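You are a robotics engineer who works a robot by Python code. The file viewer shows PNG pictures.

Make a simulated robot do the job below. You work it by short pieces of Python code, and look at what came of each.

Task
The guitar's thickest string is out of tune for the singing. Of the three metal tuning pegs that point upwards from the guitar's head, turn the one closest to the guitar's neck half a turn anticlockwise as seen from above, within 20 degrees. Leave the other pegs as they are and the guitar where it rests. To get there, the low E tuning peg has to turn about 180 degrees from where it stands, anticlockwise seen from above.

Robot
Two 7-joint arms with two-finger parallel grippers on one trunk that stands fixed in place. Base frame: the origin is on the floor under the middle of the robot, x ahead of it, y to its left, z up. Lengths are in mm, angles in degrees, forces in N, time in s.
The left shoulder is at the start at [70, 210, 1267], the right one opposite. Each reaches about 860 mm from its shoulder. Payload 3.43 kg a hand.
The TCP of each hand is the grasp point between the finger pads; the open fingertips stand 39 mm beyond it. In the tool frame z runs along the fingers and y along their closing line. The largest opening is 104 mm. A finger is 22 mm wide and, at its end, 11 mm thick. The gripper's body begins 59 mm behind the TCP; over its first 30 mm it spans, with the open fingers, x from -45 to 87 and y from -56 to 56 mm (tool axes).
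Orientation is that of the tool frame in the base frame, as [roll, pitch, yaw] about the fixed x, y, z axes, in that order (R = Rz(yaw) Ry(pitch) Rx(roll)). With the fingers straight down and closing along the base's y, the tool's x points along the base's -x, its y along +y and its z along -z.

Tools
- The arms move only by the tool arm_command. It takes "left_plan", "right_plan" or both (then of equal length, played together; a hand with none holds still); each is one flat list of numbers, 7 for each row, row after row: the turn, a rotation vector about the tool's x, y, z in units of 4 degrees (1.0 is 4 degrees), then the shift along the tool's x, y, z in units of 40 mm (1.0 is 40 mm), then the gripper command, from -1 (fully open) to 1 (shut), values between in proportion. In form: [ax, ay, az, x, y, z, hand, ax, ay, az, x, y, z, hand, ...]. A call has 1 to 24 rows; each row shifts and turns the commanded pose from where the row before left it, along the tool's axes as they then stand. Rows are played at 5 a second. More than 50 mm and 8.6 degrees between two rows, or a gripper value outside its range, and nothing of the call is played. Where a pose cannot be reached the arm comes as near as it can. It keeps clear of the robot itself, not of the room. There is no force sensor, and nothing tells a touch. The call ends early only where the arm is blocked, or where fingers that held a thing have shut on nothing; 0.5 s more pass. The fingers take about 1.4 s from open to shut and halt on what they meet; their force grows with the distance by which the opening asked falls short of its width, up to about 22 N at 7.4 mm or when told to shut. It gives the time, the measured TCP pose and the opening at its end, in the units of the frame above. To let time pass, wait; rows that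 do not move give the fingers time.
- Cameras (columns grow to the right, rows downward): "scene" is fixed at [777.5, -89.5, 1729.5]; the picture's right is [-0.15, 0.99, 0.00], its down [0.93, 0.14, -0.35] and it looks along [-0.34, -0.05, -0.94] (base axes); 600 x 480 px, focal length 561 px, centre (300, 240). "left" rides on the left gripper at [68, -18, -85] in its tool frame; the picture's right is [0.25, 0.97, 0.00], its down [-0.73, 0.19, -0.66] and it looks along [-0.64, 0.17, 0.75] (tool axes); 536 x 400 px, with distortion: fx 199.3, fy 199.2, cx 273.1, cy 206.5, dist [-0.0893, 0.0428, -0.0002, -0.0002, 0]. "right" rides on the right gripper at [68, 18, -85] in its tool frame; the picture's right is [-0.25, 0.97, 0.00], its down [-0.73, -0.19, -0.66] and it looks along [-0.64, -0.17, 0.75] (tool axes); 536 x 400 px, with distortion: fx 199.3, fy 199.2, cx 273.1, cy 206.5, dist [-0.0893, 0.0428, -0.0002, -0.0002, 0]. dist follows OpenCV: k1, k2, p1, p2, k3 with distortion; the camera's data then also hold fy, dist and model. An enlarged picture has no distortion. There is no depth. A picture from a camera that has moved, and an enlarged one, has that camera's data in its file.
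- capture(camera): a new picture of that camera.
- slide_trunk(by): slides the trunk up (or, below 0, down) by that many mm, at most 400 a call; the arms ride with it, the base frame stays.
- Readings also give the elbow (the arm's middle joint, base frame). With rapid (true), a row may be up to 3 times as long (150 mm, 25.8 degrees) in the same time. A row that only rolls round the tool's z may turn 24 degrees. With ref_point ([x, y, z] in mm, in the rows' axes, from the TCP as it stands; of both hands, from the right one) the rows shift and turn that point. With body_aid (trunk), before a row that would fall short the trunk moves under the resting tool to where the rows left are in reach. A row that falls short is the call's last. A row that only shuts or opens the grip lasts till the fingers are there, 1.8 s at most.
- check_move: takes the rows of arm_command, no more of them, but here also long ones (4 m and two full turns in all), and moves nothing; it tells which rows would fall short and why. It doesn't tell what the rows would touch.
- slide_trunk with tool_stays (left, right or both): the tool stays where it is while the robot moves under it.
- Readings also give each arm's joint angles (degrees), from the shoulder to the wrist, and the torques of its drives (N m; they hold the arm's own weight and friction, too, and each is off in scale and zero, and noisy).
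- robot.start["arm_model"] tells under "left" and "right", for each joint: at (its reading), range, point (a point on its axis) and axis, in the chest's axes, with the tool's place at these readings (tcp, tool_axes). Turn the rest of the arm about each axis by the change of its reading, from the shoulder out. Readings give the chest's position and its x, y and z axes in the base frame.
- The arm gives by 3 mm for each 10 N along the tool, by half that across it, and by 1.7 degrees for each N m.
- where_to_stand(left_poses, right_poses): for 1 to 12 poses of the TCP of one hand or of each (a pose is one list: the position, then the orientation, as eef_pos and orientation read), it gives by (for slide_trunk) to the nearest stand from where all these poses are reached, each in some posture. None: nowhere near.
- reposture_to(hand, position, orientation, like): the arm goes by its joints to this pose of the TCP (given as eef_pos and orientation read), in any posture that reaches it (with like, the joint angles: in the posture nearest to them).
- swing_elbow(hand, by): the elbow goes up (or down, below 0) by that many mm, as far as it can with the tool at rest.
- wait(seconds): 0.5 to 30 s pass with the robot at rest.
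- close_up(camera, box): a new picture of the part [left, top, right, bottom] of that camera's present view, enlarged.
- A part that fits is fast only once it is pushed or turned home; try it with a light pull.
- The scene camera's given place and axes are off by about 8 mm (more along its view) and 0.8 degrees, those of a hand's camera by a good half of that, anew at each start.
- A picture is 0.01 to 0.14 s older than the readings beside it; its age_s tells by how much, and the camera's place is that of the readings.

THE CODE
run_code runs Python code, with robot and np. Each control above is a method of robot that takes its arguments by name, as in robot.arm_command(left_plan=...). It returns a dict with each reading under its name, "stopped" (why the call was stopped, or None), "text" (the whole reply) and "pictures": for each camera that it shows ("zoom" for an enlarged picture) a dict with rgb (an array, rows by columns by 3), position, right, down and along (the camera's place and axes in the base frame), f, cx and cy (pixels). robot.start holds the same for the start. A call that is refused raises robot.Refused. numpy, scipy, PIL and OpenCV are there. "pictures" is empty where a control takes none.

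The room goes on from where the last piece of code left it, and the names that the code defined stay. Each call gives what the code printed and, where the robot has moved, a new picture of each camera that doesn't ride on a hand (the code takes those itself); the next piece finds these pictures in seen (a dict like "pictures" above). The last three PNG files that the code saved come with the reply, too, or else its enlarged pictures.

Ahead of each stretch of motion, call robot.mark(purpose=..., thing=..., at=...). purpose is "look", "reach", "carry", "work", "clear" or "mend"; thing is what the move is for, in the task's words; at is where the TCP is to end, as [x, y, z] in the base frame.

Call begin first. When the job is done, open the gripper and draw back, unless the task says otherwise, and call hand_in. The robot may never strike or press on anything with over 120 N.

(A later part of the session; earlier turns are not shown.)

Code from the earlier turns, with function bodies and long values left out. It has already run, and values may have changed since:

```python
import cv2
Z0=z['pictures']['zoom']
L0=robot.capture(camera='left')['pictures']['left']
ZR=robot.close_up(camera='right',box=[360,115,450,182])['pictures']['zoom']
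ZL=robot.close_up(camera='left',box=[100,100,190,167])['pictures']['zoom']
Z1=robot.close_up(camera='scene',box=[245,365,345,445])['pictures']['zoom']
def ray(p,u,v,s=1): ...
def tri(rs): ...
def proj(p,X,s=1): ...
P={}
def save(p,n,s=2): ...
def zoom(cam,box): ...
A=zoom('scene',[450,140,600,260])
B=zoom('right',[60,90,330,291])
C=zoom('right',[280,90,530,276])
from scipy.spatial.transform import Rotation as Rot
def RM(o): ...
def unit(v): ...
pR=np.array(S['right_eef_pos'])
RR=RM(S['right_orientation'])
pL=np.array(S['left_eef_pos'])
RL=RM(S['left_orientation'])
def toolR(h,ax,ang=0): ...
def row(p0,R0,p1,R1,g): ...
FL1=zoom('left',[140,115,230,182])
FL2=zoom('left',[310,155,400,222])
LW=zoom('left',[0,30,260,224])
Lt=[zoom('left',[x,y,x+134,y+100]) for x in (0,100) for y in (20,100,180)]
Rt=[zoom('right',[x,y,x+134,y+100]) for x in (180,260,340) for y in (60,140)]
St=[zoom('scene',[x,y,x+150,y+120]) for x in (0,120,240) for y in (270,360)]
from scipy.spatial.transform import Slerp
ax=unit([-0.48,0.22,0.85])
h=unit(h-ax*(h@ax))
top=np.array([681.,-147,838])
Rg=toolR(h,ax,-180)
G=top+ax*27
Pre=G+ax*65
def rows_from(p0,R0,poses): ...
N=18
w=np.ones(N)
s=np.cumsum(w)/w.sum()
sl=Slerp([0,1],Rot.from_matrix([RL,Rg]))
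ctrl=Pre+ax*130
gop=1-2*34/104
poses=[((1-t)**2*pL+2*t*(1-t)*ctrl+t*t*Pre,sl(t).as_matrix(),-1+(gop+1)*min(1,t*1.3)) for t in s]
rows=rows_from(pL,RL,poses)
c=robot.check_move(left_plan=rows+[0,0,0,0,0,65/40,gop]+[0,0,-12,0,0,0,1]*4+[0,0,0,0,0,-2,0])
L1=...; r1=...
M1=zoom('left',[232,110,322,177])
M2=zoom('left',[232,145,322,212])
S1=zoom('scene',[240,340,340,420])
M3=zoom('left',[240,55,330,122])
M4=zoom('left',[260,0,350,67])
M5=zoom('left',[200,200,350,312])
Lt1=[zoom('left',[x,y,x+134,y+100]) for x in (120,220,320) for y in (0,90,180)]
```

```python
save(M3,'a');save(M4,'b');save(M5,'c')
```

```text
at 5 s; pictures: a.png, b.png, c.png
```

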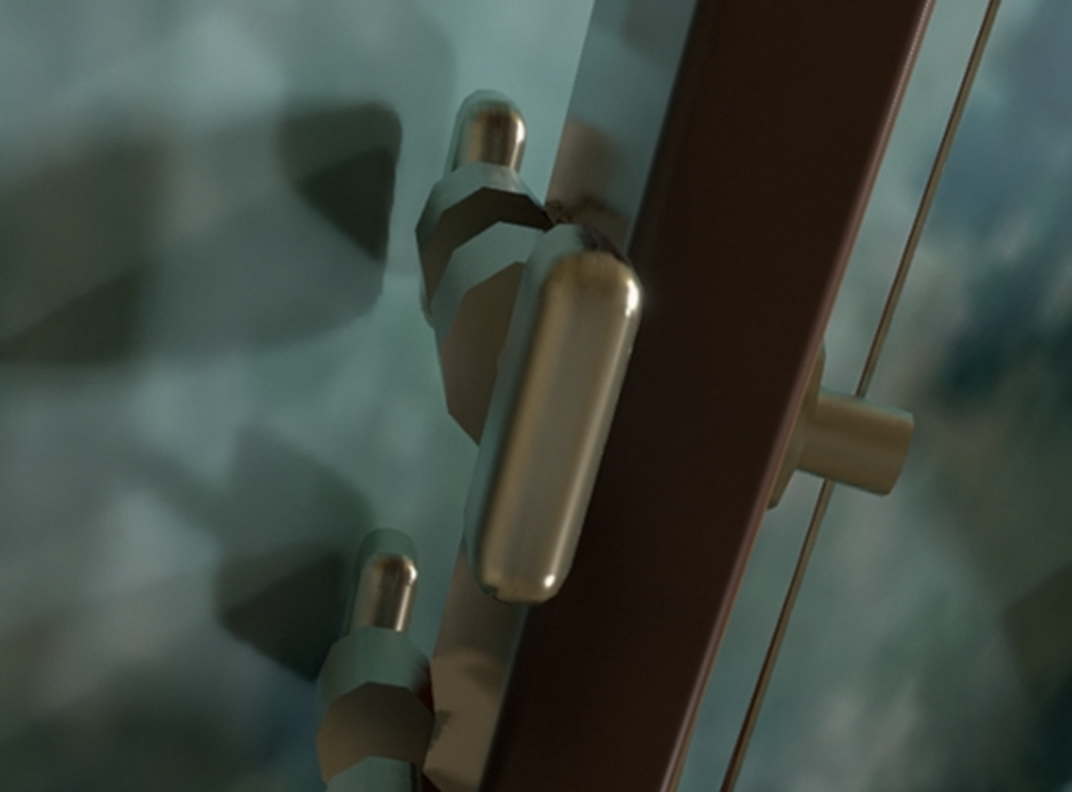

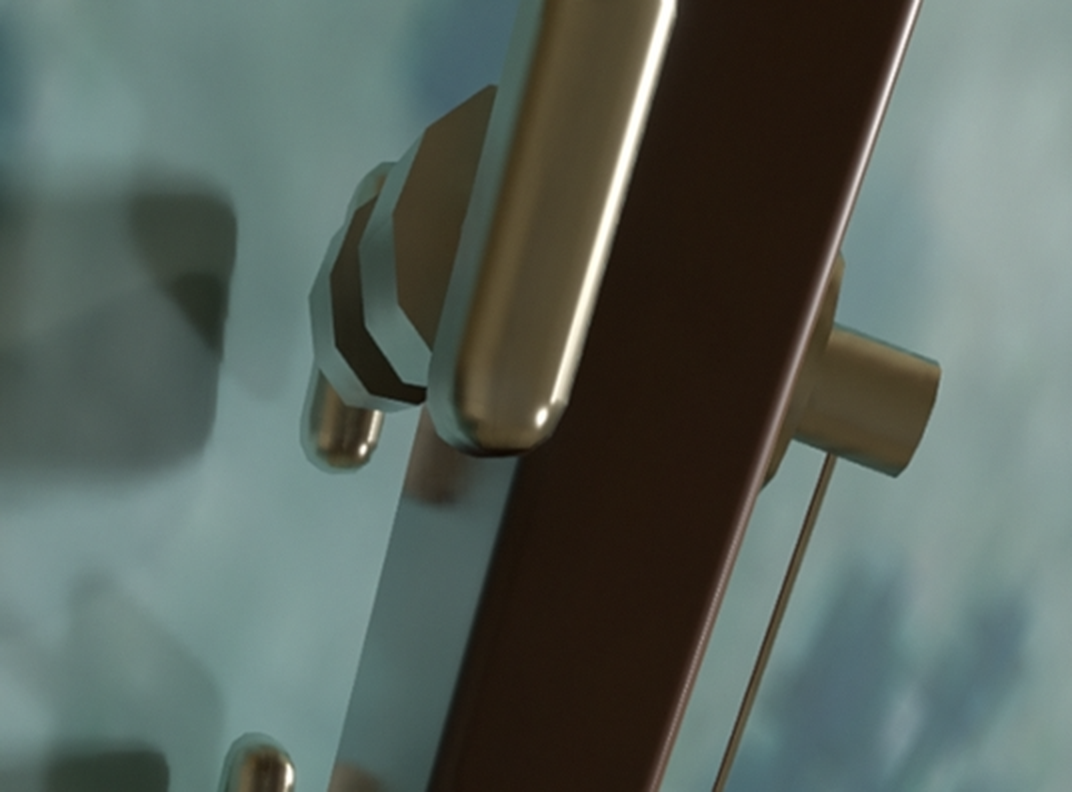

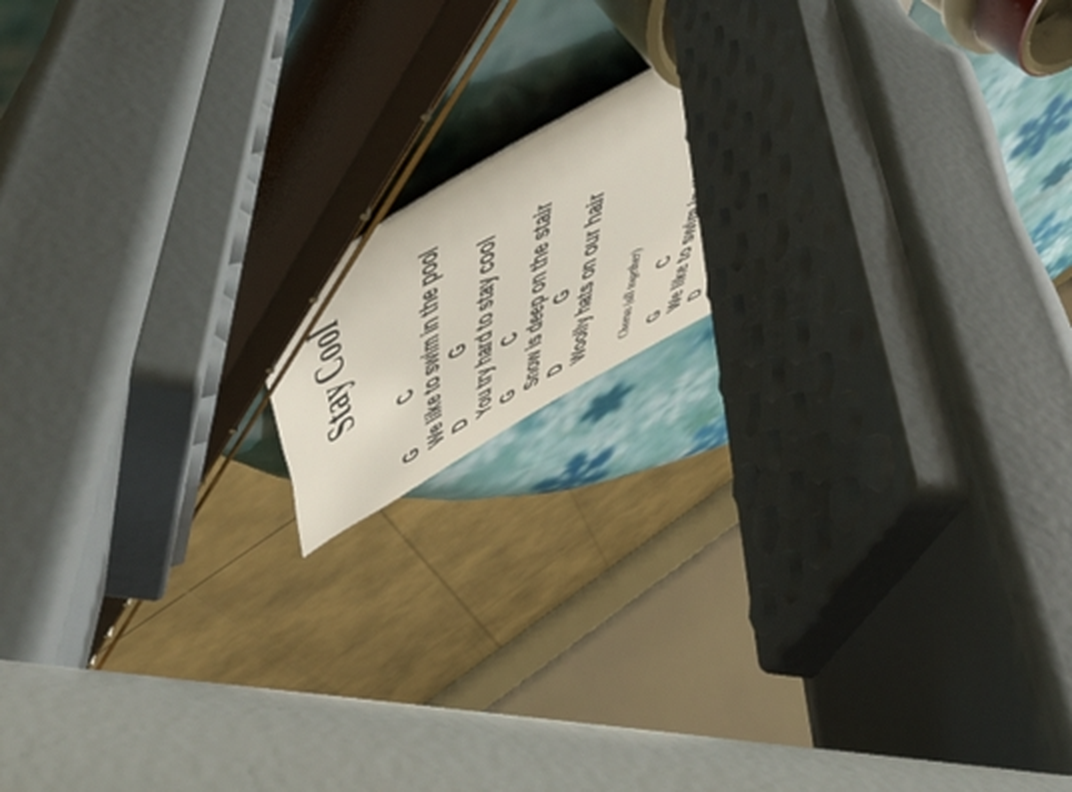

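```python
from scipy.optimize import least_squares
def pose(r,hand='left'): return np.array(r[hand+'_eef_pos']),RM(r[hand+'_orientation'])
p1,R1=pose(r1)
for p in (Z0,Z1,A,S1,*St): p['cam']=0
for p in (ZL,FL1,FL2,LW,M1,M2,M3,M4,M5,*Lt,*Lt1): p['cam']=1
for p in (ZR,B,C,*Rt): p['cam']=2
def ccam(p,x):
    c=x[6*p['cam']:6*p['cam']+6]
    Rc=np.c_[p['right'],p['down'],p['along']]
    Rn=Rc@Rot.from_rotvec(np.radians(c[3:])).as_matrix()
    return dict(position=p['position']+Rc@c[:3],right=Rn[:,0],down=Rn[:,1],along=Rn[:,2],f=p['f'],cx=p['cx'],cy=p['cy'])
H0=np.c_[h,np.cross(ax,h),ax]
names=['sp','W','T','H','r','L','d','dz','pe','pw','pz','pb']
g0=np.array([43,25,7,17,3,150,29,0,1,11,39,-35.]);gs=np.array([5,5,2,4,1,30,5,0.3,0.7,0.5,0.5,20])
def head(x): return top+x[18:21],Rot.from_rotvec(np.radians(x[21:24])).as_matrix()@H0,dict(zip(names,x[24:36]))
sil=[(Z1,0,0,[(308,151),(292,158),(280,180),(265,212),(270,232),(340,288),(370,308),(385,309),(398,299),(410,275),(423,245),(418,229),(370,191)]),
(Z1,1,0,[(567,354),(550,363),(522,420),(528,438),(630,514),(655,507),(686,452),(680,433),(630,393)]),
(Z1,2,0,[(834,562),(816,571),(786,628),(792,646),(897,725),(922,718),(955,664),(949,643),(900,603)]),
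(ZR,0,0,[(455,278),(404,300),(406,315),(480,335),(525,328),(536,311),(525,295)]),
(ZR,1,0,[(642,331),(585,352),(588,367),(660,387),(708,380),(720,363),(710,348)]),
(ZR,2,0,[(822,381),(760,404),(764,418),(835,436),(888,430),(898,413),(890,400)]),
(ZL,0,0,[(311,330),(325,313),(316,343),(360,372),(412,405)]),
(ZL,1,0,[(543,486),(549,499),(590,527),(637,556)]),
(M1,0,0,[(462,535),(437,529),(488,526),(501,495),(527,405),(553,305),(413,495),(430,390),(457,258),(478,222),(500,217),(540,235)]),
(M3,1,0,[(522,603),(550,597),(570,565),(605,435),(641,300),(630,264),(565,223),(537,245),(465,525),(492,595)]),
(M4,2,0,[(500,457),(545,442),(568,402),(620,210),(668,35),(428,395),(440,435),(470,200),(515,20)]),
(M3,1,1,[(487,90),(465,101),(455,135),(525,133),(515,103),(520,165)]),
(M3,0,1,[(388,528),(362,542),(417,565),(408,620)]),
(M4,2,1,[(302,435),(312,462),(340,473),(368,460),(381,420),(310,385)])]
hous=[(Z1,0,300,326),(ZR,0,388,323),(Z1,1,558,522),(ZR,1,568,372),(Z1,2,823,722),(ZR,2,745,419)]
free=[[(Z1,135,527),(M1,823,318),(ZL,343,507)],[(Z1,394,733),(ZR,482,527),(M3,900,454)],[(Z1,662,941),(ZR,652,567),(M4,918,421)],
[(S1,10,464),(ZL,148,215),(M2,401,320),(ZR,122,300)],[(M2,535,353),(ZL,103,273),(Z0,226,200)],[(M5,304,558),(B,609,101),(St[0],475,75)]]
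# finger pad corners: (pic, pose, opening, sx, sy, tip?, u,v)
fing=[(FL1,(pL,RL),104,1,-1,1,644,241),(FL1,(pL,RL),104,-1,-1,1,648,592),(FL2,(pL,RL),104,1,1,1,453,205),(FL2,(pL,RL),104,-1,1,1,295,476),
(M2,(p1,R1),34.5,1,-1,1,186,136),(M2,(p1,R1),34.5,1,1,1,868,294),(M2,(p1,R1),34.5,-1,1,1,735,600),
(M5,(p1,R1),34.5,1,1,0,918,492),(M5,(p1,R1),34.5,-1,1,0,760,672),(M5,(p1,R1),34.5,1,-1,0,197,385),(M5,(p1,R1),34.5,-1,-1,0,163,601),
(S1,(p1,R1),34.5,1,-1,1,690,227),
(B,(pR,RR),104,1,-1,1,529,303),(B,(pR,RR),104,-1,-1,1,584,391),(C,(pR,RR),104,1,1,1,260,177)]
def boxdist(o,d,c,hs):
    # min distance of rays (N,3) to an axis-aligned box
    t=((c-o)*d).sum(1);lo=t-30;hi=t+30
    f=lambda t:np.linalg.norm(np.maximum(np.abs(o+t[:,None]*d-c)-hs,0),axis=1)+np.minimum((np.abs(o+t[:,None]*d-c)-hs).max(1),0)
    for _ in range(45):
        a=lo+(hi-lo)*0.382;b=lo+(hi-lo)*0.618;m=f(a)<f(b);hi=np.where(m,b,hi);lo=np.where(m,lo,a)
    return f(lo),lo
extra=[]
def resid(x,parts=False):
    o,Hh,g=head(x);cache={}
    def cc(p):
        if id(p) not in cache: cache[id(p)]=ccam(p,x)
        return cache[id(p)]
    O=[];D=[];Cn=[];F=[]
    for p,i,low,pts in sil:
        for u,v in pts:
            oo,dd=ray(cc(p),u,v,2);O.append(Hh.T@(oo-o));D.append(Hh.T@dd);F.append(2*p['f'])
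            Cn.append([i*g['sp'],0,(-g['L']+g['H']/2-i*g['dz']) if low else -g['H']/2+i*g['dz']])
    dist,t=boxdist(np.array(O),np.array(D),np.array(Cn),np.array([g['W'],g['T'],g['H']])/2-g['r'])
    rs=(dist-g['r'])/t*np.array(F)/2
    rh=np.concatenate([proj(cc(p),o+Hh@[i*g['sp'],0,-g['d']+i*g['dz']],2)-[u,v] for p,i,u,v in hous])/2
    rf=[]
    for ob in free:
        X,_=tri([ray(cc(p),u,v,2) for p,u,v in ob])
        rf+=[(proj(cc(p),X,2)-[u,v])/3 for p,u,v in ob]
    rf=np.concatenate(rf)
    rg=np.concatenate([proj(cc(p),ps[0]+ps[1]@[sx*g['pw'],sy*(op/2+g['pe']),g['pz'] if tip else g['pb']],2)-[u,v] for p,ps,op,sx,sy,tip,u,v in fing])/3
    pr=np.r_[x[:6]/[5,5,8,.5,.5,.5],x[6:12]/[3,3,4,.3,.3,.3],x[12:18]/[3,3,4,.3,.3,.3],(x[24:36]-g0)/gs]
    if parts: return rs,rh,rf,rg,pr
    return np.r_[rs,rh,rf,rg,pr]
def fit(x):
    sol=least_squares(resid,x,loss='soft_l1',f_scale=1.5,diff_step=None,jac=lambda x:np.array([(resid(x+e*1e-3)-resid(x-e*1e-3))/2e-3 for e in np.eye(len(x))]).T,max_nfev=40)
    x=sol.x;sd=np.sqrt(np.diag(np.linalg.inv(sol.jac.T@sol.jac)))
    o,Hh,g=head(x);print('cams',x[:18].reshape(3,6),'\ntop',o,sd[18:24],'\nh',np.round(Hh[:,0],4).tolist(),'ax',np.round(Hh[:,2],4).tolist(),{k:round(v,2) for k,v in g.items()})
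    print([round(float(np.sqrt((q**2).mean())),2) for q in resid(x,True)]);return x
x=fit(np.r_[np.zeros(24),g0])
q=resid(x,True);print(q[2].reshape(-1,2).T,q[3].reshape(-1,2).T)
o,Hh,g=head(x);print('in tool',R1.T@(o-p1),R1.T@Hh)
```

```text
cams [[-3.59  0.22 -5.3   0.96  0.19 -0.02]
 [-1.43 -4.06  5.42  0.16  0.13  0.12]
 [ 7.07  2.11 -1.39 -0.29 -0.25 -0.07]] 
top [ 674.44 -144.98  846.09] [0.43 0.55 0.87 0.11 0.08 0.16] 
h [0.4781, 0.8777, 0.0334] ax [-0.4656, 0.221, 0.8569] {'sp': np.float64(42.48), 'W': np.float64(20.89), 'T': np.float64(6.78), 'H': np.float64(14.98), 'r': np.float64(2.83), 'L': np.float64(126.08), 'd': np.float64(28.79), 'dz': np.float64(-0.13), 'pe': np.float64(1.05), 'pw': np.float64(10.45), 'pz': np.float64(39.39), 'pb': np.float64(-42.59)}
[0.53, 1.61, 0.54, 13.0, 0.84]
[[-0.11 -0.24 -0.14  0.61 -0.46 -0.03  0.46 -0.31 -2.38 -0.77 -0.12 -0.03
   0.2  -0.06 -0.02 -0.11 -0.06 -0.2   0.92]
 [-0.01 -0.1   0.   -0.03  0.13  0.64 -0.47  0.94  0.87 -0.01  0.11 -0.46
  -0.38 -0.07 -0.01 -0.05 -0.13  0.3  -0.29]] [[ -6.64  -6.62  -0.45   0.2    6.91  -7.49  -2.39   1.5    3.7    0.81
   -0.82  -6.9    0.59  -0.2    0.3 ]
 [  6.07   1.55   6.57   4.31 -36.6  -37.29 -40.83  -0.12   0.18   0.08
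   -0.64  17.6    0.32  -0.34   0.08]]
in tool [-2.37  0.45 81.97] [[ 1.   -0.    0.01]
 [-0.   -1.    0.02]
 [ 0.01 -0.02 -1.  ]]
at 5 s; pictures: none, as the robot has not moved
```

```python
names=names+['adv'];g0=np.r_[g0,12];gs=np.r_[gs,20]
def head(x): return top+x[18:21],Rot.from_rotvec(np.radians(x[21:24])).as_matrix()@H0,dict(zip(names,x[24:]))
fing+=[(B,(pR,RR),104,-1,-1,0,455,686),(C,(pR,RR),104,1,1,0,458,457),(C,(pR,RR),104,-1,1,0,437,600)]
def resid(x,parts=False):
    o,Hh,g=head(x);cache={}
    def cc(p):
        if id(p) not in cache: cache[id(p)]=ccam(p,x)
        return cache[id(p)]
    O=[];D=[];Cn=[];F=[]
    for p,i,low,pts in sil:
        for u,v in pts:
            oo,dd=ray(cc(p),u,v,2);O.append(Hh.T@(oo-o));D.append(Hh.T@dd);F.append(2*p['f'])
            Cn.append([i*g['sp'],0,(-g['L']+g['H']/2-i*g['dz']) if low else -g['H']/2+i*g['dz']])
    dist,t=boxdist(np.array(O),np.array(D),np.array(Cn),np.array([g['W'],g['T'],g['H']])/2-g['r'])
    rs=(dist-g['r'])/t*np.array(F)/2
    rh=np.concatenate([proj(cc(p),o+Hh@[i*g['sp'],0,-g['d']+i*g['dz']],2)-[u,v] for p,i,u,v in hous])/2
    rf=[]
    for ob in free:
        X,_=tri([ray(cc(p),u,v,2) for p,u,v in ob])
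        rf+=[(proj(cc(p),X,2)-[u,v])/3 for p,u,v in ob]
    rf=np.concatenate(rf)
    rg=np.concatenate([proj(cc(p),ps[0]+ps[1]@[sx*g['pw'],sy*(op/2+g['pe']),(g['pz'] if tip else g['pb'])+(g['adv'] if op<100 else 0)],2)-[u,v] for p,ps,op,sx,sy,tip,u,v in fing])/3
    pr=np.r_[x[:6]/[5,5,8,.5,.5,.5],x[6:12]/[3,3,4,.3,.3,.3],x[12:18]/[3,3,4,.3,.3,.3],(x[24:]-g0)/gs]
    if parts: return rs,rh,rf,rg,pr
    return np.r_[rs,rh,rf,rg,pr]
x=fit(np.r_[x,12])
q=resid(x,True);print(q[2].reshape(-1,2).T,q[3].reshape(-1,2).T)
o,Hh,g=head(x);print('in tool',R1.T@(o-p1),np.degrees(R1.T@Hh))
```

```text
cams [[ 1.65 -3.17  3.82  0.7  -0.09  0.08]
 [-1.21 -3.04  5.54  0.24  0.05  0.19]
 [ 6.14  2.21 -0.26 -0.18  0.05  0.04]] 
top [ 673.21 -144.03  848.45] [0.33 0.44 0.72 0.1  0.07 0.13] 
h [0.4789, 0.8772, 0.0349] ax [-0.4661, 0.2204, 0.8568] {'sp': np.float64(41.95), 'W': np.float64(20.62), 'T': np.float64(6.7), 'H': np.float64(14.81), 'r': np.float64(2.78), 'L': np.float64(124.76), 'd': np.float64(28.62), 'dz': np.float64(0.01), 'pe': np.float64(0.56), 'pw': np.float64(10.49), 'pz': np.float64(39.39), 'pb': np.float64(-29.32), 'adv': np.float64(-14.24)}
[0.51, 1.69, 0.44, 1.43, 0.76]
[[-0.02 -0.02 -0.13  0.46 -0.38  0.24  0.4  -0.44 -1.45 -1.24  0.28 -0.47
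   0.39 -0.17  0.46 -0.21 -0.05 -0.09  0.5 ]
 [ 0.16  0.07 -0.16  0.11 -0.06  0.63 -0.58  0.74  0.22  0.14  0.25  0.02
  -0.32  0.58  0.17  0.   -0.13  0.21 -0.31]] [[-4.26 -4.31 -2.88 -2.09  0.84  0.05  1.23 -0.26  1.64  2.05  0.21  0.95
   0.56 -0.06  0.24  0.22  0.15 -0.75]
 [ 1.64 -1.96  0.7  -0.44 -0.9  -0.43  1.   -0.84  0.72 -0.09  0.41 -0.29
   0.11 -0.12 -0.24  0.57 -1.04  1.03]]
in tool [-2.03  0.4  79.16] [[ 57.29   0.05   0.38]
 [  0.04 -57.29   1.01]
 [  0.38  -1.01 -57.29]]
at 5 s; pictures: none, as the robot has not moved
```

```python
for n,p,(pp,RRr) in (('L0',L0,(pL,RL)),('ZL',ZL,(pL,RL)),('FL1',FL1,(pL,RL)),('L1',L1,(p1,R1)),('M2',M2,(p1,R1)),('M5',M5,(p1,R1)),('B',B,(pR,RR))):
    print(n,p['position'],RRr.T@(p['position']-pp),np.round(RRr.T@p['right'],4).tolist(),np.round(RRr.T@p['along'],4).tolist())
rr=robot.capture(camera='left');print(rr.keys(),rr['text'],rr['pictures']['left']['position'])
```

```text
L0 [ 456.9  112.6 1271.7] [ 67.6  -15.35 -86.13] [0.2524, 0.9676, -0.0] [-0.6347, 0.1655, 0.7548]
ZL [ 456.9  112.6 1271.7] [ 67.6  -15.35 -86.13] [0.2524, 0.9676, -0.0] [-0.6347, 0.1655, 0.7548]
FL1 [ 456.9  112.6 1271.7] [ 67.6  -15.35 -86.13] [0.2524, 0.9676, -0.0] [-0.6347, 0.1655, 0.7548]
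L1 [613.5 -39.7 983.2] [ 66.7  -16.23 -86.99] [0.2543, 0.9672, -0.0003] [-0.6346, 0.1671, 0.7546]
M2 [613.5 -39.7 983.2] [ 66.7  -16.23 -86.99] [0.2543, 0.9672, -0.0003] [-0.6346, 0.1671, 0.7546]
M5 [613.5 -39.7 983.2] [ 66.7  -16.23 -86.99] [0.2543, 0.9672, -0.0003] [-0.6346, 0.1671, 0.7546]
B [ 430.3 -387.1 1269.9] [ 68.3   16.95 -84.89] [-0.2526, 0.9675, -0.0043] [-0.638, -0.1633, 0.7526]
dict_keys(['stopped', 'text', 'taken', 'pictures']) taken [613.5 -39.7 983.2]
at 5 s; pictures: none, as the robot has not moved
```

```python
def ortho(M):
    U,_,V=np.linalg.svd(M);return U@V
MR={1:ortho(R1.T@np.c_[L1['right'],L1['down'],L1['along']]*0.5+0.5*RL.T@np.c_[L0['right'],L0['down'],L0['along']])}
MR[2]=np.diag([1,-1,1])@MR[1]@np.diag([-1,1,1]);MP={1:np.array([68.,-18,-85]),2:np.array([68.,18,-85])}
def toolof(p):
    R=ortho(np.c_[p['right'],p['down'],p['along']])@MR[p['cam']].T
    return p['position']-R@MP[p['cam']],R
ST=[toolof(ZR),toolof(ZL),toolof(M1)]
for p in (ZR,B,C,*Rt):p['st']=0
for p in (ZL,FL1,FL2,LW,*Lt):p['st']=1
for p in (M1,M2,M3,M4,M5,*Lt1):p['st']=2
fing2=[(p,2 if op<100 else (1 if p['cam']==1 else 0),sx,sy,tip,u,v) for p,ps,op,sx,sy,tip,u,v in fing]
OP=[104,104,34.5];NG=24+len(names)
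def stp(k,x):
    e=x[NG+8*k:NG+8*k+8];p,R=ST[k]
    return p+R@e[:3],R@Rot.from_rotvec(np.radians(e[3:6])).as_matrix(),OP[k]+e[6],e[7]
def ccam(p,x):
    c=x[6*p['cam']:6*p['cam']+6]
    if p['cam']==0: Rc=np.c_[p['right'],p['down'],p['along']];pos=p['position']
    else:
        pp,R,_,_=stp(p['st'],x);Rc=R@MR[p['cam']];pos=pp+R@MP[p['cam']]
    Rn=Rc@Rot.from_rotvec(np.radians(c[3:])).as_matrix()
    return dict(position=pos+Rc@c[:3],right=Rn[:,0],down=Rn[:,1],along=Rn[:,2],f=p['f'],cx=p['cx'],cy=p['cy'])
def resid(x,parts=False):
    o,Hh,g=head(x);cache={}
    def cc(p):
        if id(p) not in cache: cache[id(p)]=ccam(p,x)
        return cache[id(p)]
    O=[];D=[];Cn=[];F=[]
    for p,i,low,pts in sil:
        for u,v in pts:
            oo,dd=ray(cc(p),u,v,2);O.append(Hh.T@(oo-o));D.append(Hh.T@dd);F.append(2*p['f'])
            Cn.append([i*g['sp'],0,(-g['L']+g['H']/2-i*g['dz']) if low else -g['H']/2+i*g['dz']])
    dist,t=boxdist(np.array(O),np.array(D),np.array(Cn),np.array([g['W'],g['T'],g['H']])/2-g['r'])
    rs=(dist-g['r'])/t*np.array(F)/2
    rh=np.concatenate([proj(cc(p),o+Hh@[i*g['sp'],0,-g['d']+i*g['dz']],2)-[u,v] for p,i,u,v in hous])/3
    rf=[]
    for ob in free:
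        X,_=tri([ray(cc(p),u,v,2) for p,u,v in ob])
        rf+=[(proj(cc(p),X,2)-[u,v])/3 for p,u,v in ob]
    rf=np.concatenate(rf);rg=[]
    for p,k,sx,sy,tip,u,v in fing2:
        pp,R,op,adv=stp(k,x)
        rg.append((proj(cc(p),pp+R@[sx*g['pw'],sy*(op/2+g['pe']),(g['pz'] if tip else g['pb'])+adv],2)-[u,v])/3)
    rg=np.concatenate(rg)
    pr=np.r_[x[:6]/[5,5,8,.5,.5,.5],x[6:12]/[3,3,4,.3,.3,.3],x[12:18]/[3,3,4,.3,.3,.3],(x[24:NG]-g0)/gs,
      np.concatenate([x[NG+8*k:NG+8*k+8]/[1,1,1,.12,.12,.12,.4,(0.05 if OP[k]>100 else 50)] for k in range(len(ST))])]
    if parts: return rs,rh,rf,rg,pr
    return np.r_[rs,rh,rf,rg,pr]
def report(x,k):
    q=resid(x,True);print(q[3].reshape(-1,2).T);print(x[NG:].reshape(-1,8))
    o,Hh,g=head(x);pp,R,_,_=stp(k,x)
    print('peg top in tool',R.T@(o-pp),'turn needed',Rot.from_matrix(R.T@Hh@np.diag([1,-1,-1])).as_rotvec(degrees=True))
x=fit(np.r_[x[:NG],np.zeros(23),-14]);report(x,2)
o,Hh,g=head(x)
for ob in free[:5]+[[(Z0,994,666),(ZR,850,478)],[(Z0,960,730),(ZR,830,544)],[(S1,165,648),(M1,655,490)]]:
    X,e=tri([ray(ccam(p,x),u,v,2) for p,u,v in ob]);print(Hh.T@(X-o),e)
```

```text
cams [[-1.12 -2.56 -2.13  0.79  0.09  0.03]
 [ 0.39 -1.36  4.11  0.13  0.09  0.19]
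 [ 5.46  3.04 -2.   -0.26  0.11  0.09]] 
top [ 674.   -143.92  850.37] [0.96 0.96 1.23 0.17 0.14 0.15] 
h [0.4794, 0.8769, 0.034] ax [-0.4658, 0.2214, 0.8567] {'sp': np.float64(42.13), 'W': np.float64(20.71), 'T': np.float64(6.73), 'H': np.float64(14.9), 'r': np.float64(2.82), 'L': np.float64(125.29), 'd': np.float64(28.68), 'dz': np.float64(-0.06), 'pe': np.float64(0.94), 'pw': np.float64(10.69), 'pz': np.float64(39.0), 'pb': np.float64(-30.71), 'adv': np.float64(12.0)}
[0.48, 1.2, 0.43, 0.73, 0.54]
[[ 0.61 -0.    0.77  0.49 -0.81 -0.78  0.47 -1.37  0.79  0.7  -0.77 -0.61
   0.86  0.32  0.24  0.01  0.07 -0.78]
 [ 0.81 -1.49  0.24 -0.04 -0.57 -0.19  1.3  -0.94  0.42  0.07  0.32 -0.22
  -0.22 -0.18 -0.47  0.71 -1.08  1.66]]
[[ -0.01  -0.1   -0.19   0.02  -0.03   0.02   0.24   0.  ]
 [  0.27  -0.71  -0.13   0.08   0.01   0.03  -0.2   -0.  ]
 [  1.01  -0.3    0.31   0.03   0.04  -0.    -0.04 -12.42]]
peg top in tool [-1.24  0.41 79.59] turn needed [ 0.98 -0.46  0.1 ]
[ -0.05 -32.29 -40.21] [0.1, 0.1, 0.1]
[ 42.22 -32.42 -39.42] [0.2, 0.2, 0.1]
[ 84.17 -31.98 -38.56] [0.3, 0.5, 0.3]
[-51.63  -5.72 -42.78] [0.4, 0.1, 0.2, 0.4]
[-51.39 -19.62 -41.28] [0.1, 0.1, 0.0]
[112.25  -5.9  -26.42] [0.2, 0.2]
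[113.87 -19.85 -27.43] [0.1, 0.1]
[-16.29 -20.55 -31.14] [0.7, 0.7]
at 5 s; pictures: none, as the robot has not moved
```

```python
pp,R,_,_=stp(2,x);Rt_=Hh@np.diag([1,-1,-1]);Gt=o+Hh[:,2]*7.5
g18=1-2*18/104
sl=Slerp([0,1],Rot.from_matrix([R,Rt_]))
poses=[(pp+(Gt-pp)*t,sl(min(1,t*1.5)).as_matrix(),g18) for t in (0.12,0.36,0.6,0.8,0.93,1.0)]
rows=rows_from(pp,R,poses)
robot.mark(purpose='reach',thing='low E tuning peg',at=[float(v) for v in Gt])
r2=robot.arm_command(left_plan=rows);print(Gt,r2['text'])
N1=zoom('left',[232,140,322,207]);save(N1,'a')
N2=zoom('left',[190,0,390,300]);save(N2,'b')
S2=zoom('scene',[240,340,340,420]);save(S2,'c')
```

```text
rows 6 max turn 0.390820247177726 max shift 17.30443249511739
[ 670.51 -142.26  856.79] t: 6.4
left_eef_pos: [672.4, -142.8, 855.2]
left_orientation: [149.1, -2.0, 61.5]
left_opening: 17.5
left_joint angles: [75.8, -21.6, -121.2, 25.8, -39.1, -0.2, 29.5]
left_joint torques: [16.84, -3.7, 3.2, -3.68, 0.94, -0.24, -0.19]
left_elbow: [377.0, 54.3, 1173.2]
right_eef_pos: [498.4, -404.5, 1184.7]
right_orientation: [180.0, -0.2, -180.0]
right_opening: 104.0
right_joint angles: [-36.3, 138.8, 32.2, 89.3, -74.5, 37.4, 123.3]
right_joint torques: [15.13, 7.18, 6.29, -4.16, 0.09, 0.08, 0.17]
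right_elbow: [255.3, -429.7, 1475.3]
left joints allow a turn about the tool's z of: [220.0, -230.0]
trunk travel left (down, up): [-762.0, 178.0]
chest position: [4.5, -2.9, 1267.0]
chest axes: [[1.0, 0.0, -0.0043], [0.0, 1.0, 0.0024], [0.0043, -0.0024, 1.0]]
at 6 s; pictures: scene, a.png, b.png, c.png
```

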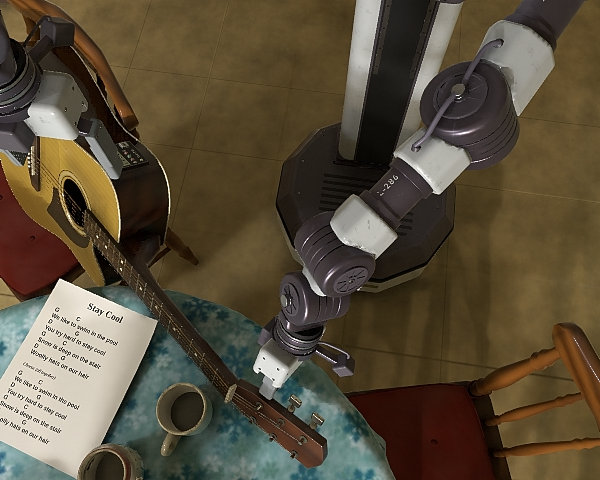

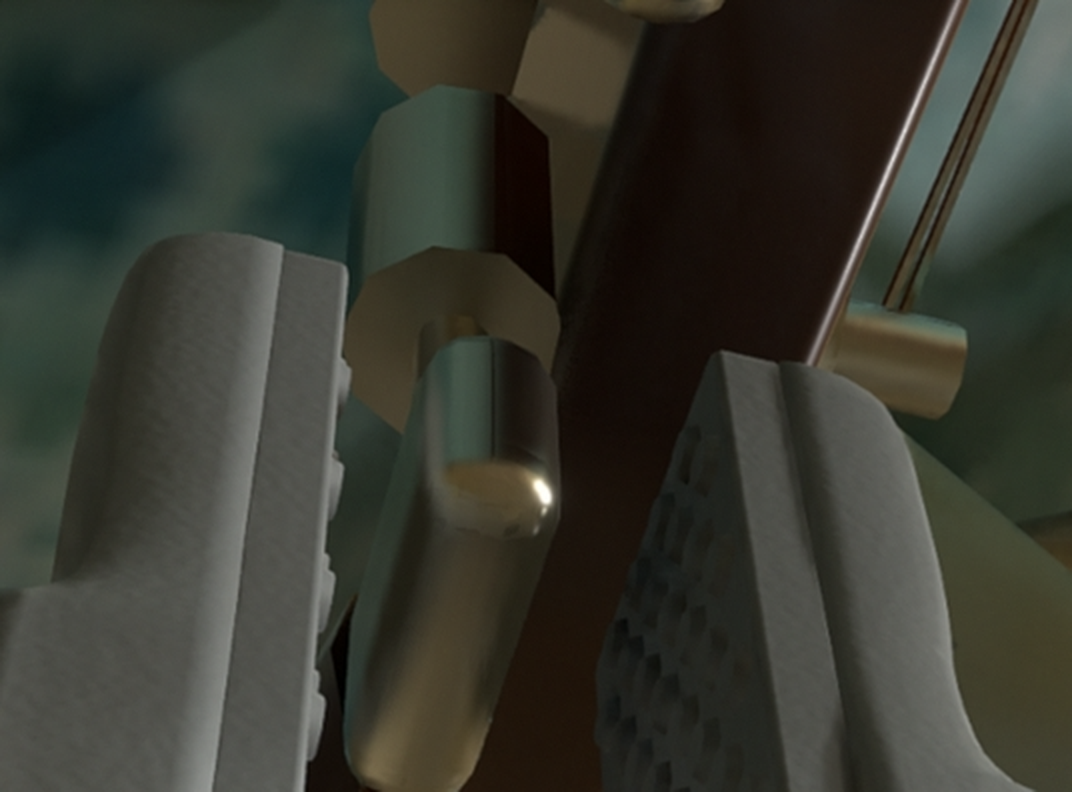

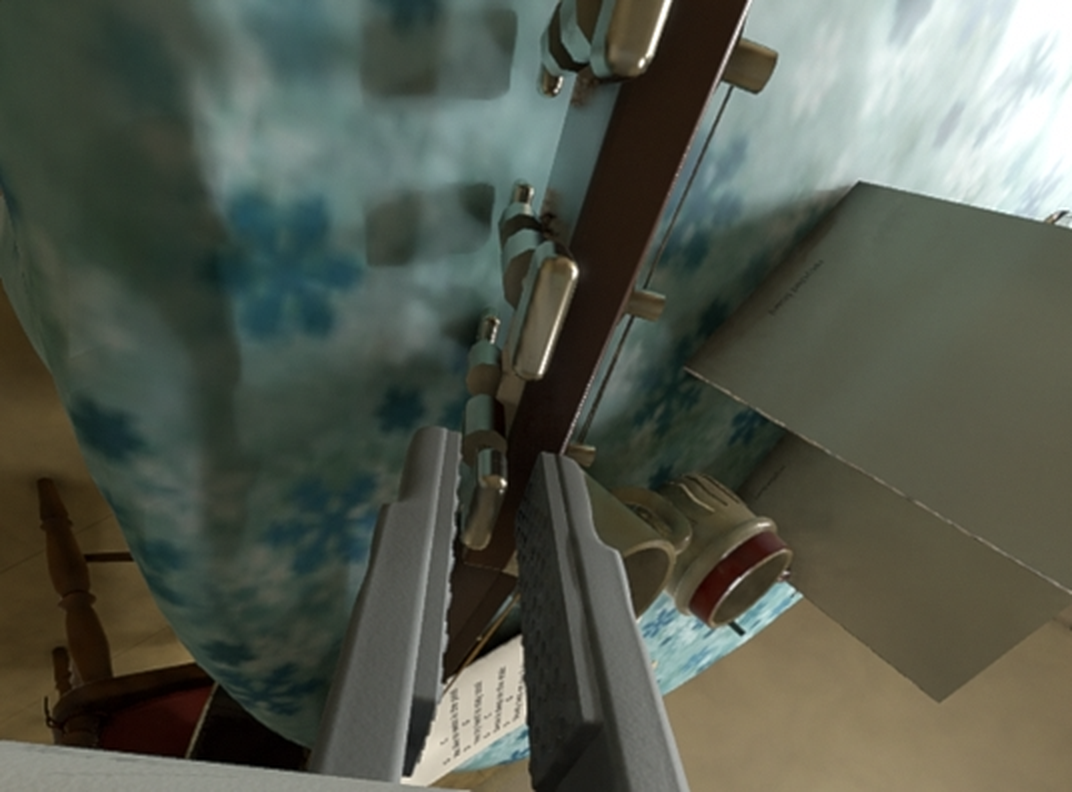

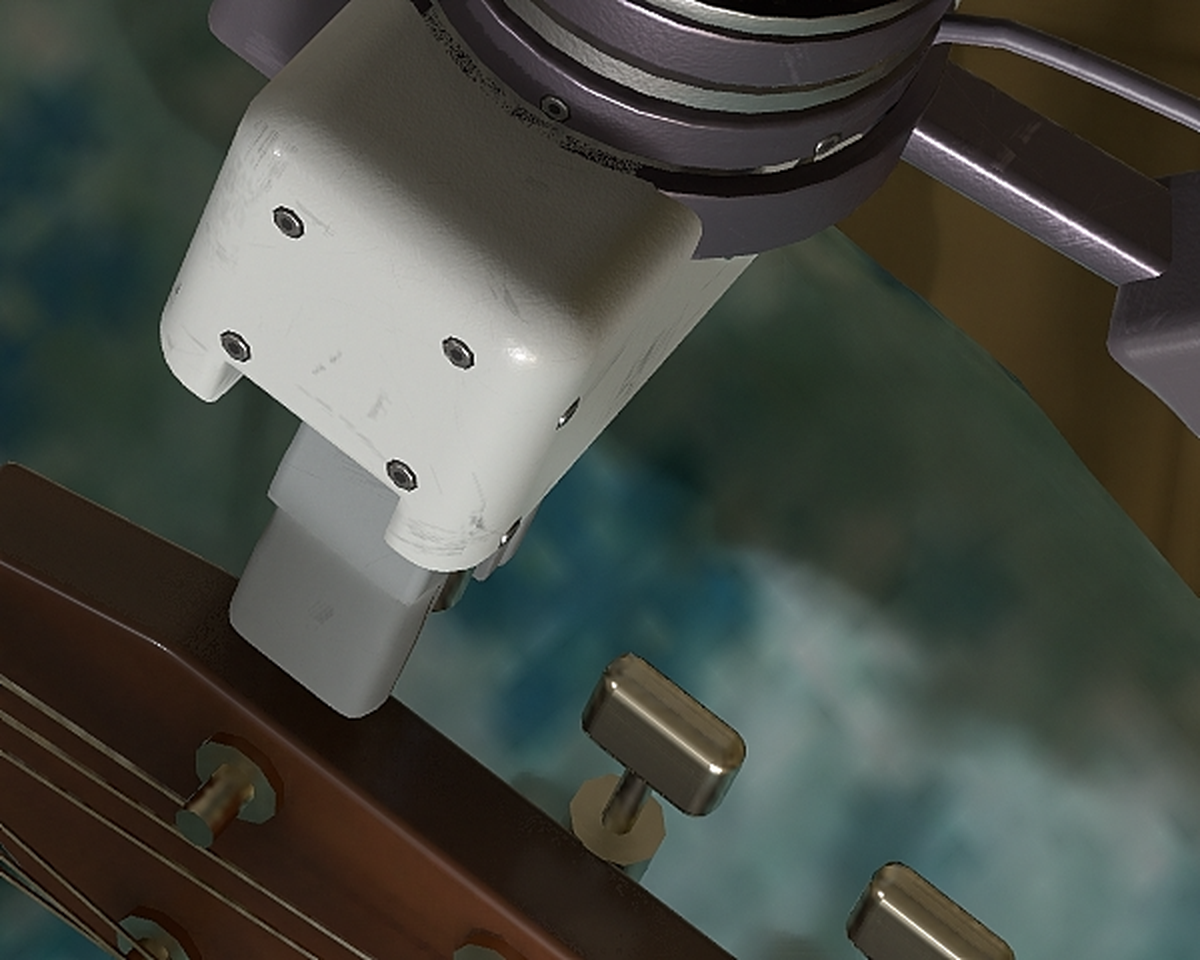

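```python
N3=zoom('left',[240,80,330,147]);N4=zoom('left',[230,230,340,312])
for p in (N1,N2,N3,N4):p['cam']=1;p['st']=3
S2['cam']=0
ST.append(toolof(N1));OP.append(17.5)
sil+=[(N1,0,0,[(475,336),(440,348),(530,352),(556,390),(560,505),(530,605),(490,730),(468,782),(345,740),(355,600),(385,490),(418,383)]),
(N2,1,0,[(530,380),(579,272),(560,335),(513,358),(550,241)]),(N2,2,0,[(628,78),(650,62),(668,15),(592,55)])]
free[0].append((N1,958,372));free[1].append((N2,661,309));free[2].append((N2,768,75))
fing2+=[(N1,3,1,-1,1,349,265),(N1,3,1,1,1,719,348),(N1,3,-1,1,1,594,682),(S2,3,1,-1,1,482,583)]
x=fit(np.r_[x,np.zeros(7),-15]);report(x,3)
save(N3,'a');save(N4,'b')
print(ST[3][0])
```

```text
cams [[-0.79 -2.55 -1.2   0.78  0.07  0.05]
 [ 0.38 -1.42  4.3   0.12  0.09  0.19]
 [ 5.43  2.93 -1.78 -0.27  0.12  0.08]] 
top [ 673.88 -143.86  850.76] [0.71 0.72 0.92 0.16 0.14 0.14] 
h [0.4799, 0.8767, 0.0341] ax [-0.4655, 0.2215, 0.8569] {'sp': np.float64(42.06), 'W': np.float64(20.69), 'T': np.float64(6.85), 'H': np.float64(15.09), 'r': np.float64(2.93), 'L': np.float64(125.25), 'd': np.float64(28.76), 'dz': np.float64(-0.05), 'pe': np.float64(0.87), 'pw': np.float64(10.77), 'pz': np.float64(38.99), 'pb': np.float64(-30.53), 'adv': np.float64(12.0)}
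[0.55, 1.22, 0.5, 0.87, 0.51]
[[ 0.65  0.04  1.08  0.29 -0.66 -0.48  0.32 -1.12  0.55  0.88 -0.74 -0.5
   0.69  0.33  0.26  0.14  0.05 -0.87 -0.21 -0.95  1.03 -0.25]
 [ 0.28 -0.95 -0.12  0.43 -0.79 -0.34  2.12 -1.19  0.72 -0.23  0.66 -0.07
  -0.28  0.03 -0.57  0.81 -1.34  1.86  0.38  1.02 -2.69 -0.85]]
[[ -0.05   0.02  -0.24   0.01  -0.03   0.03   0.25   0.  ]
 [  0.28  -0.8   -0.22   0.09   0.     0.04  -0.21  -0.  ]
 [  1.    -0.13   0.1    0.05   0.04   0.03   0.04 -12.49]
 [ -0.06  -0.21   0.32  -0.02   0.    -0.03  -0.09 -16.06]]
peg top in tool [ 0.46 -1.79  6.14] turn needed [-0.08 -0.06  0.13]
[ 672.19 -143.64  857.31]
at 6 s; pictures: a.png, b.png
```

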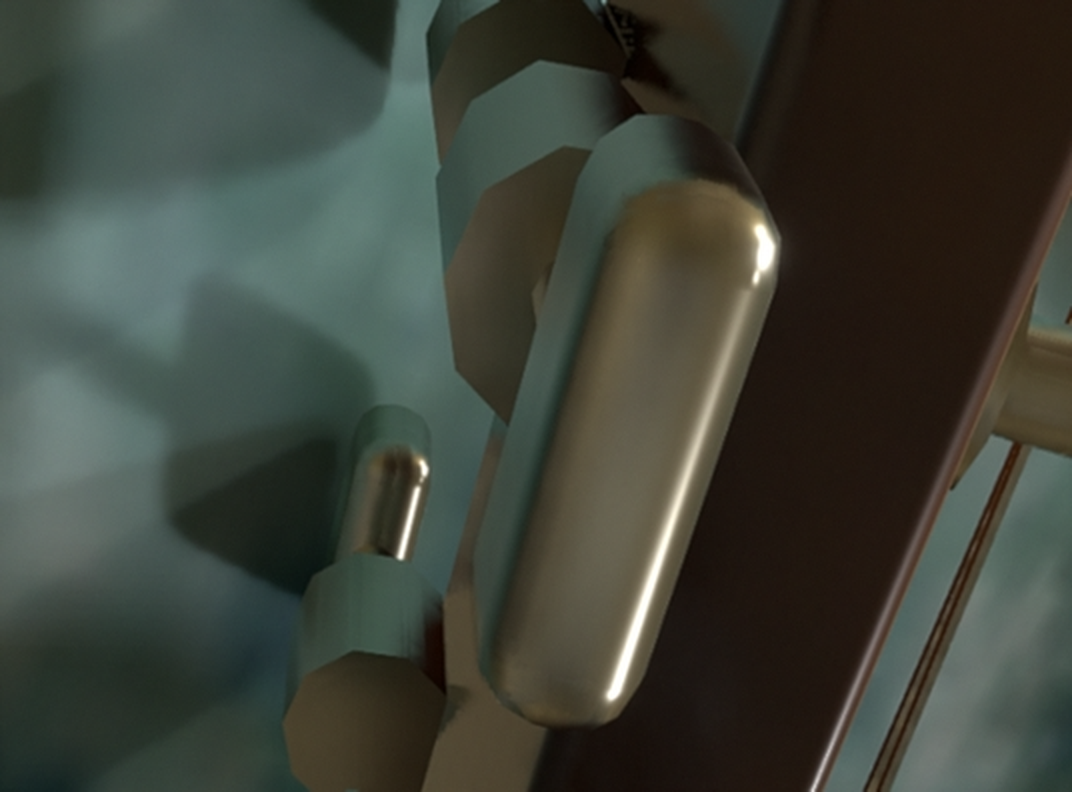

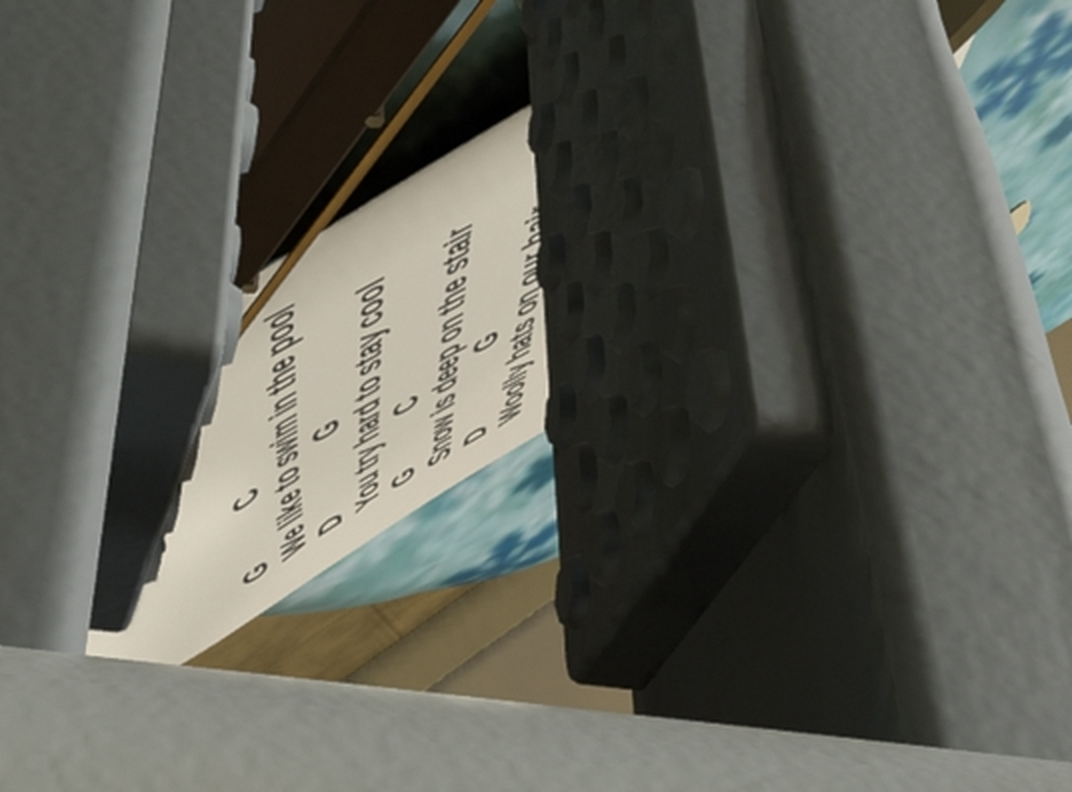

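```python
rows=[0,0,0,0.4/40,-1.8/40,0,g18, 0,0,0,0,0,0,1]
print(robot.check_move(left_plan=rows+[0,0,-3,0,0,0,1]*15)['text'])
robot.mark(purpose='reach',thing='low E tuning peg',at=[671.3,-141.7,854.3])
r3=robot.arm_command(left_plan=rows);print(r3['text'])
O1=zoom('left',[232,140,322,207]);save(O1,'a')
O3=zoom('left',[240,80,330,147]);save(O3,'b')
S3=zoom('scene',[240,340,340,420]);save(S3,'c')
def shift(a,b,box):
    f=lambda p:cv2.cvtColor(p['rgb'],cv2.COLOR_RGB2GRAY).astype(np.float32)
    l,t,r_,bt=box;m=cv2.matchTemplate(f(b),f(a)[t:bt,l:r_],cv2.TM_CCOEFF_NORMED);_,v,_,loc=cv2.minMaxLoc(m);return loc[0]-l,loc[1]-t,round(v,2)
print(shift(S1,S3,(280,320,380,440)))
```

```text
every row is in reach
t: 7.9
left_eef_pos: [671.2, -141.2, 855.0]
left_orientation: [149.0, -2.0, 61.6]
left_opening: 6.8
left_joint angles: [76.5, -20.0, -120.2, 29.8, -39.2, -2.6, 30.4]
left_joint torques: [16.0, -2.6, 3.22, -2.58, -0.05, -0.03, -0.08]
left_elbow: [383.0, 61.2, 1178.6]
right_eef_pos: [500.4, -405.9, 1183.7]
right_orientation: [180.0, -0.3, -180.0]
right_opening: 104.0
right_joint angles: [-36.3, 138.8, 32.2, 89.4, -74.5, 37.4, 123.3]
right_joint torques: [15.91, 6.25, 7.32, -3.6, -0.01, 0.03, 0.21]
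right_elbow: [255.3, -429.7, 1475.3]
left joints allow a turn about the tool's z of: [220.0, -240.0]
trunk travel left (down, up): [-762.0, 178.0]
chest position: [6.6, -3.1, 1267.7]
chest axes: [[1.0, -0.0002, -0.0054], [0.0002, 1.0, 0.0026], [0.0054, -0.0026, 1.0]]
(2, -2, 0.97)
at 8 s; pictures: scene, a.png, b.png, c.png
```

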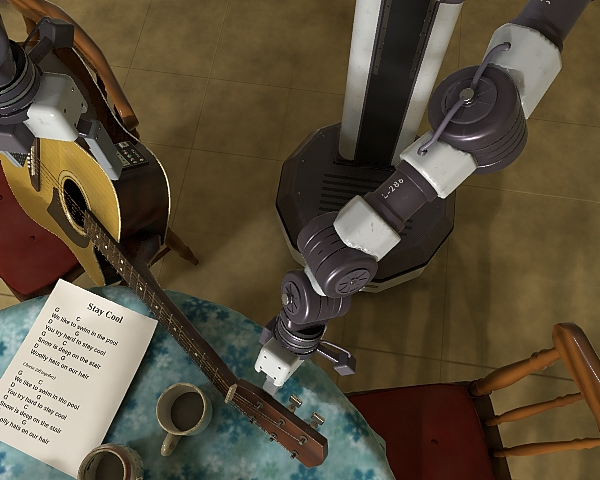

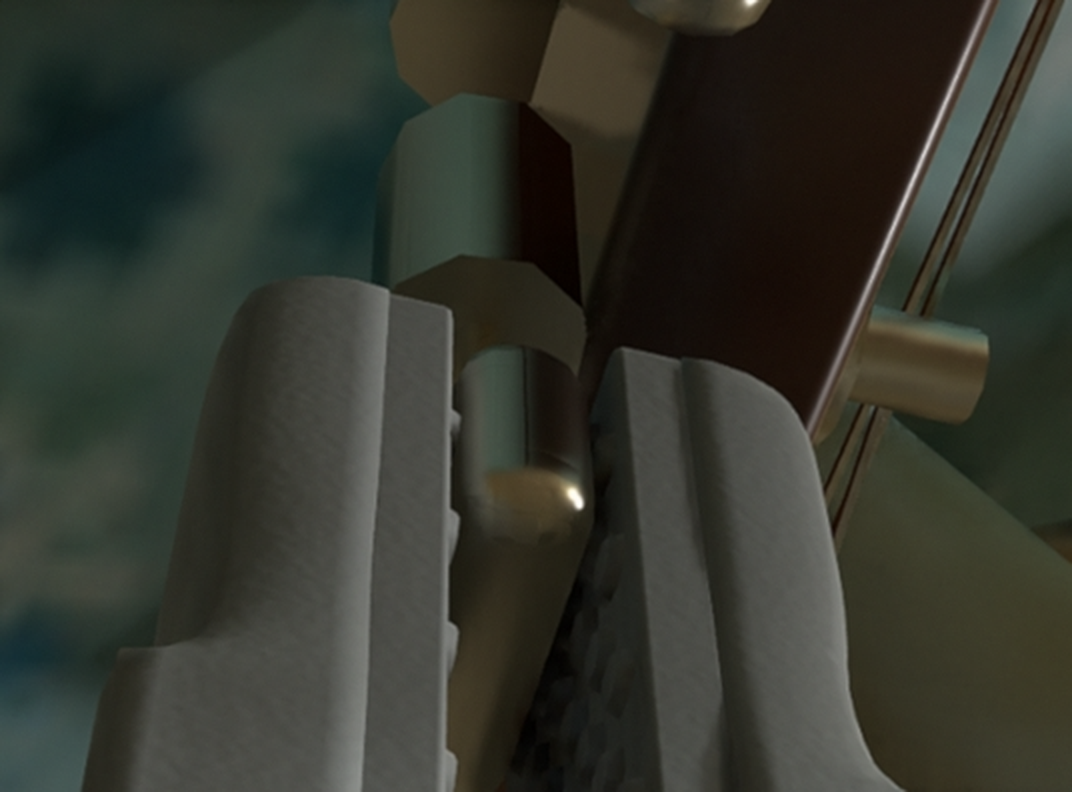

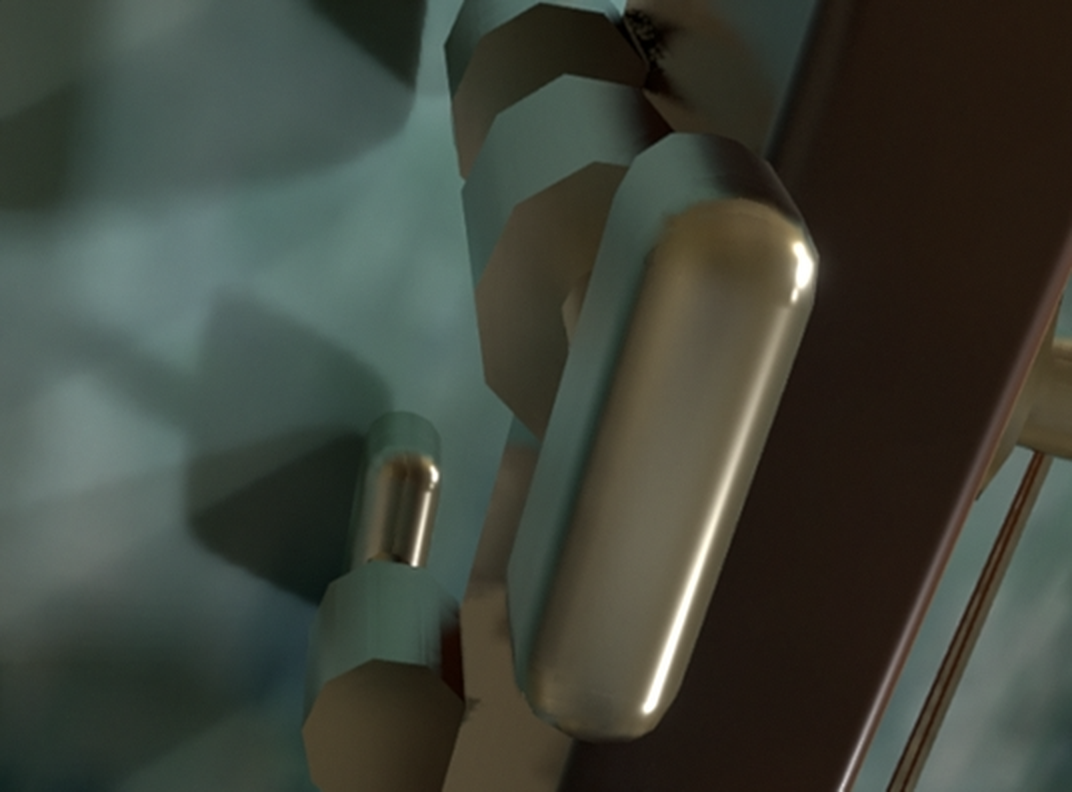

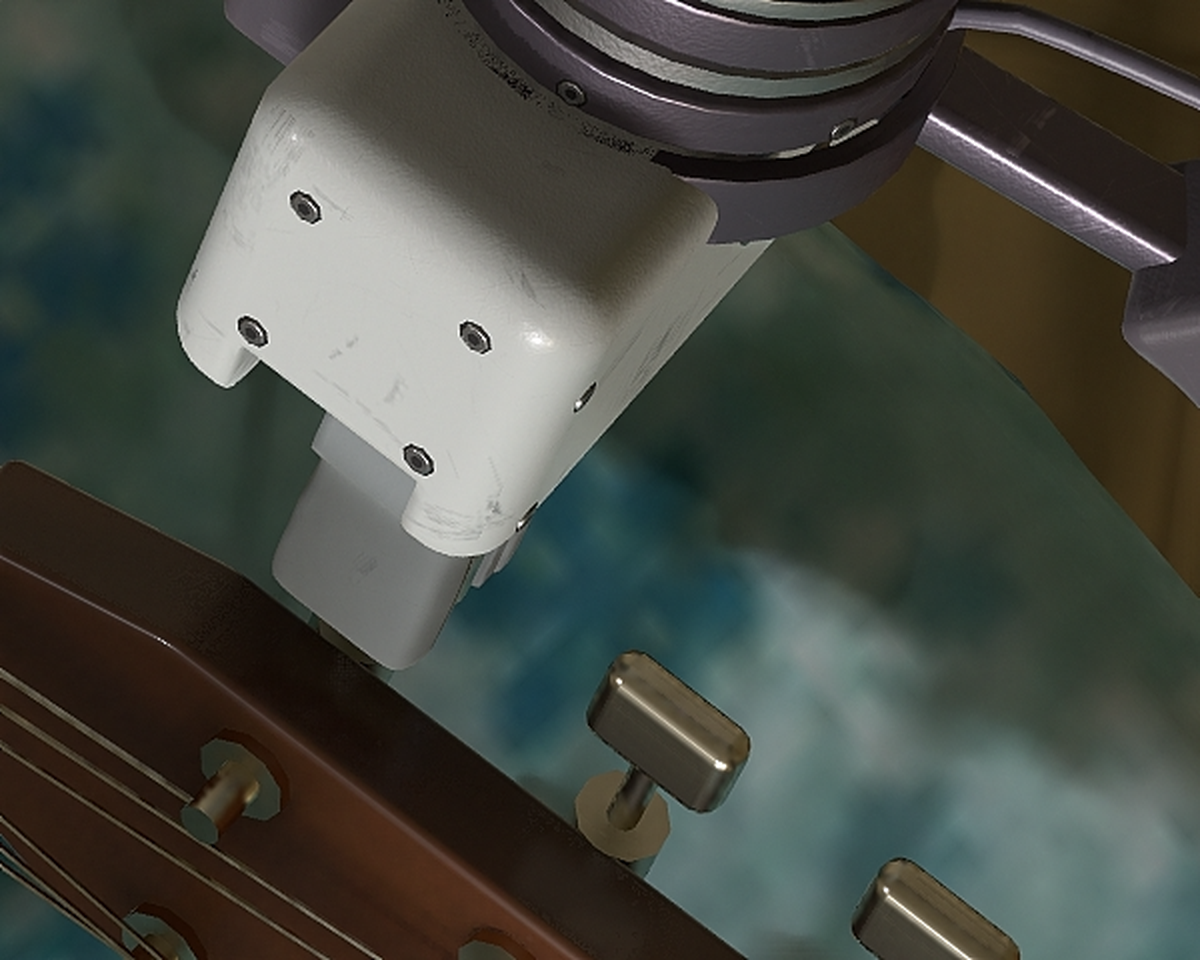

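```python
robot.mark(purpose='work',thing='low E tuning peg',at=[671.2,-141.2,855.0])
rows=[]
for d in [5]+[10]*8+[5]: rows+=[0,0,-d/4,0,0,0,1]
r4=robot.arm_command(left_plan=rows);print(r4['stopped'],r4['text'])
Q1=zoom('left',[232,140,322,207]);save(Q1,'a')
S4=zoom('scene',[215,360,345,474]);save(S4,'c')
print(shift(Z0,S4,(330,300,510,460)))
```

```text
None t: 10.3
left_eef_pos: [670.9, -140.7, 855.1]
left_orientation: [178.0, 30.7, 150.8]
left_opening: 6.8
left_joint angles: [68.2, -16.8, -82.0, 25.8, -42.7, -25.0, 86.2]
left_joint torques: [14.82, -4.12, 4.66, 2.02, 0.26, 0.06, -0.24]
left_elbow: [376.2, 76.3, 1145.1]
right_eef_pos: [499.7, -405.3, 1184.7]
right_orientation: [180.0, -0.2, -180.0]
right_opening: 104.0
right_joint angles: [-36.2, 138.8, 32.2, 89.5, -74.5, 37.4, 123.4]
right_joint torques: [16.08, 6.22, 5.98, -3.26, -0.05, 0.03, 0.17]
right_elbow: [255.3, -429.7, 1475.3]
left joints allow a turn about the tool's z of: [310.0, -150.0]
trunk travel left (down, up): [-762.0, 178.0]
chest position: [6.7, -4.0, 1267.0]
chest axes: [[1.0, -0.0001, -0.0048], [0.0001, 1.0, 0.0027], [0.0048, -0.0027, 1.0]]
(3, -3, 0.98)
at 10 s; pictures: scene, a.png, c.png
```

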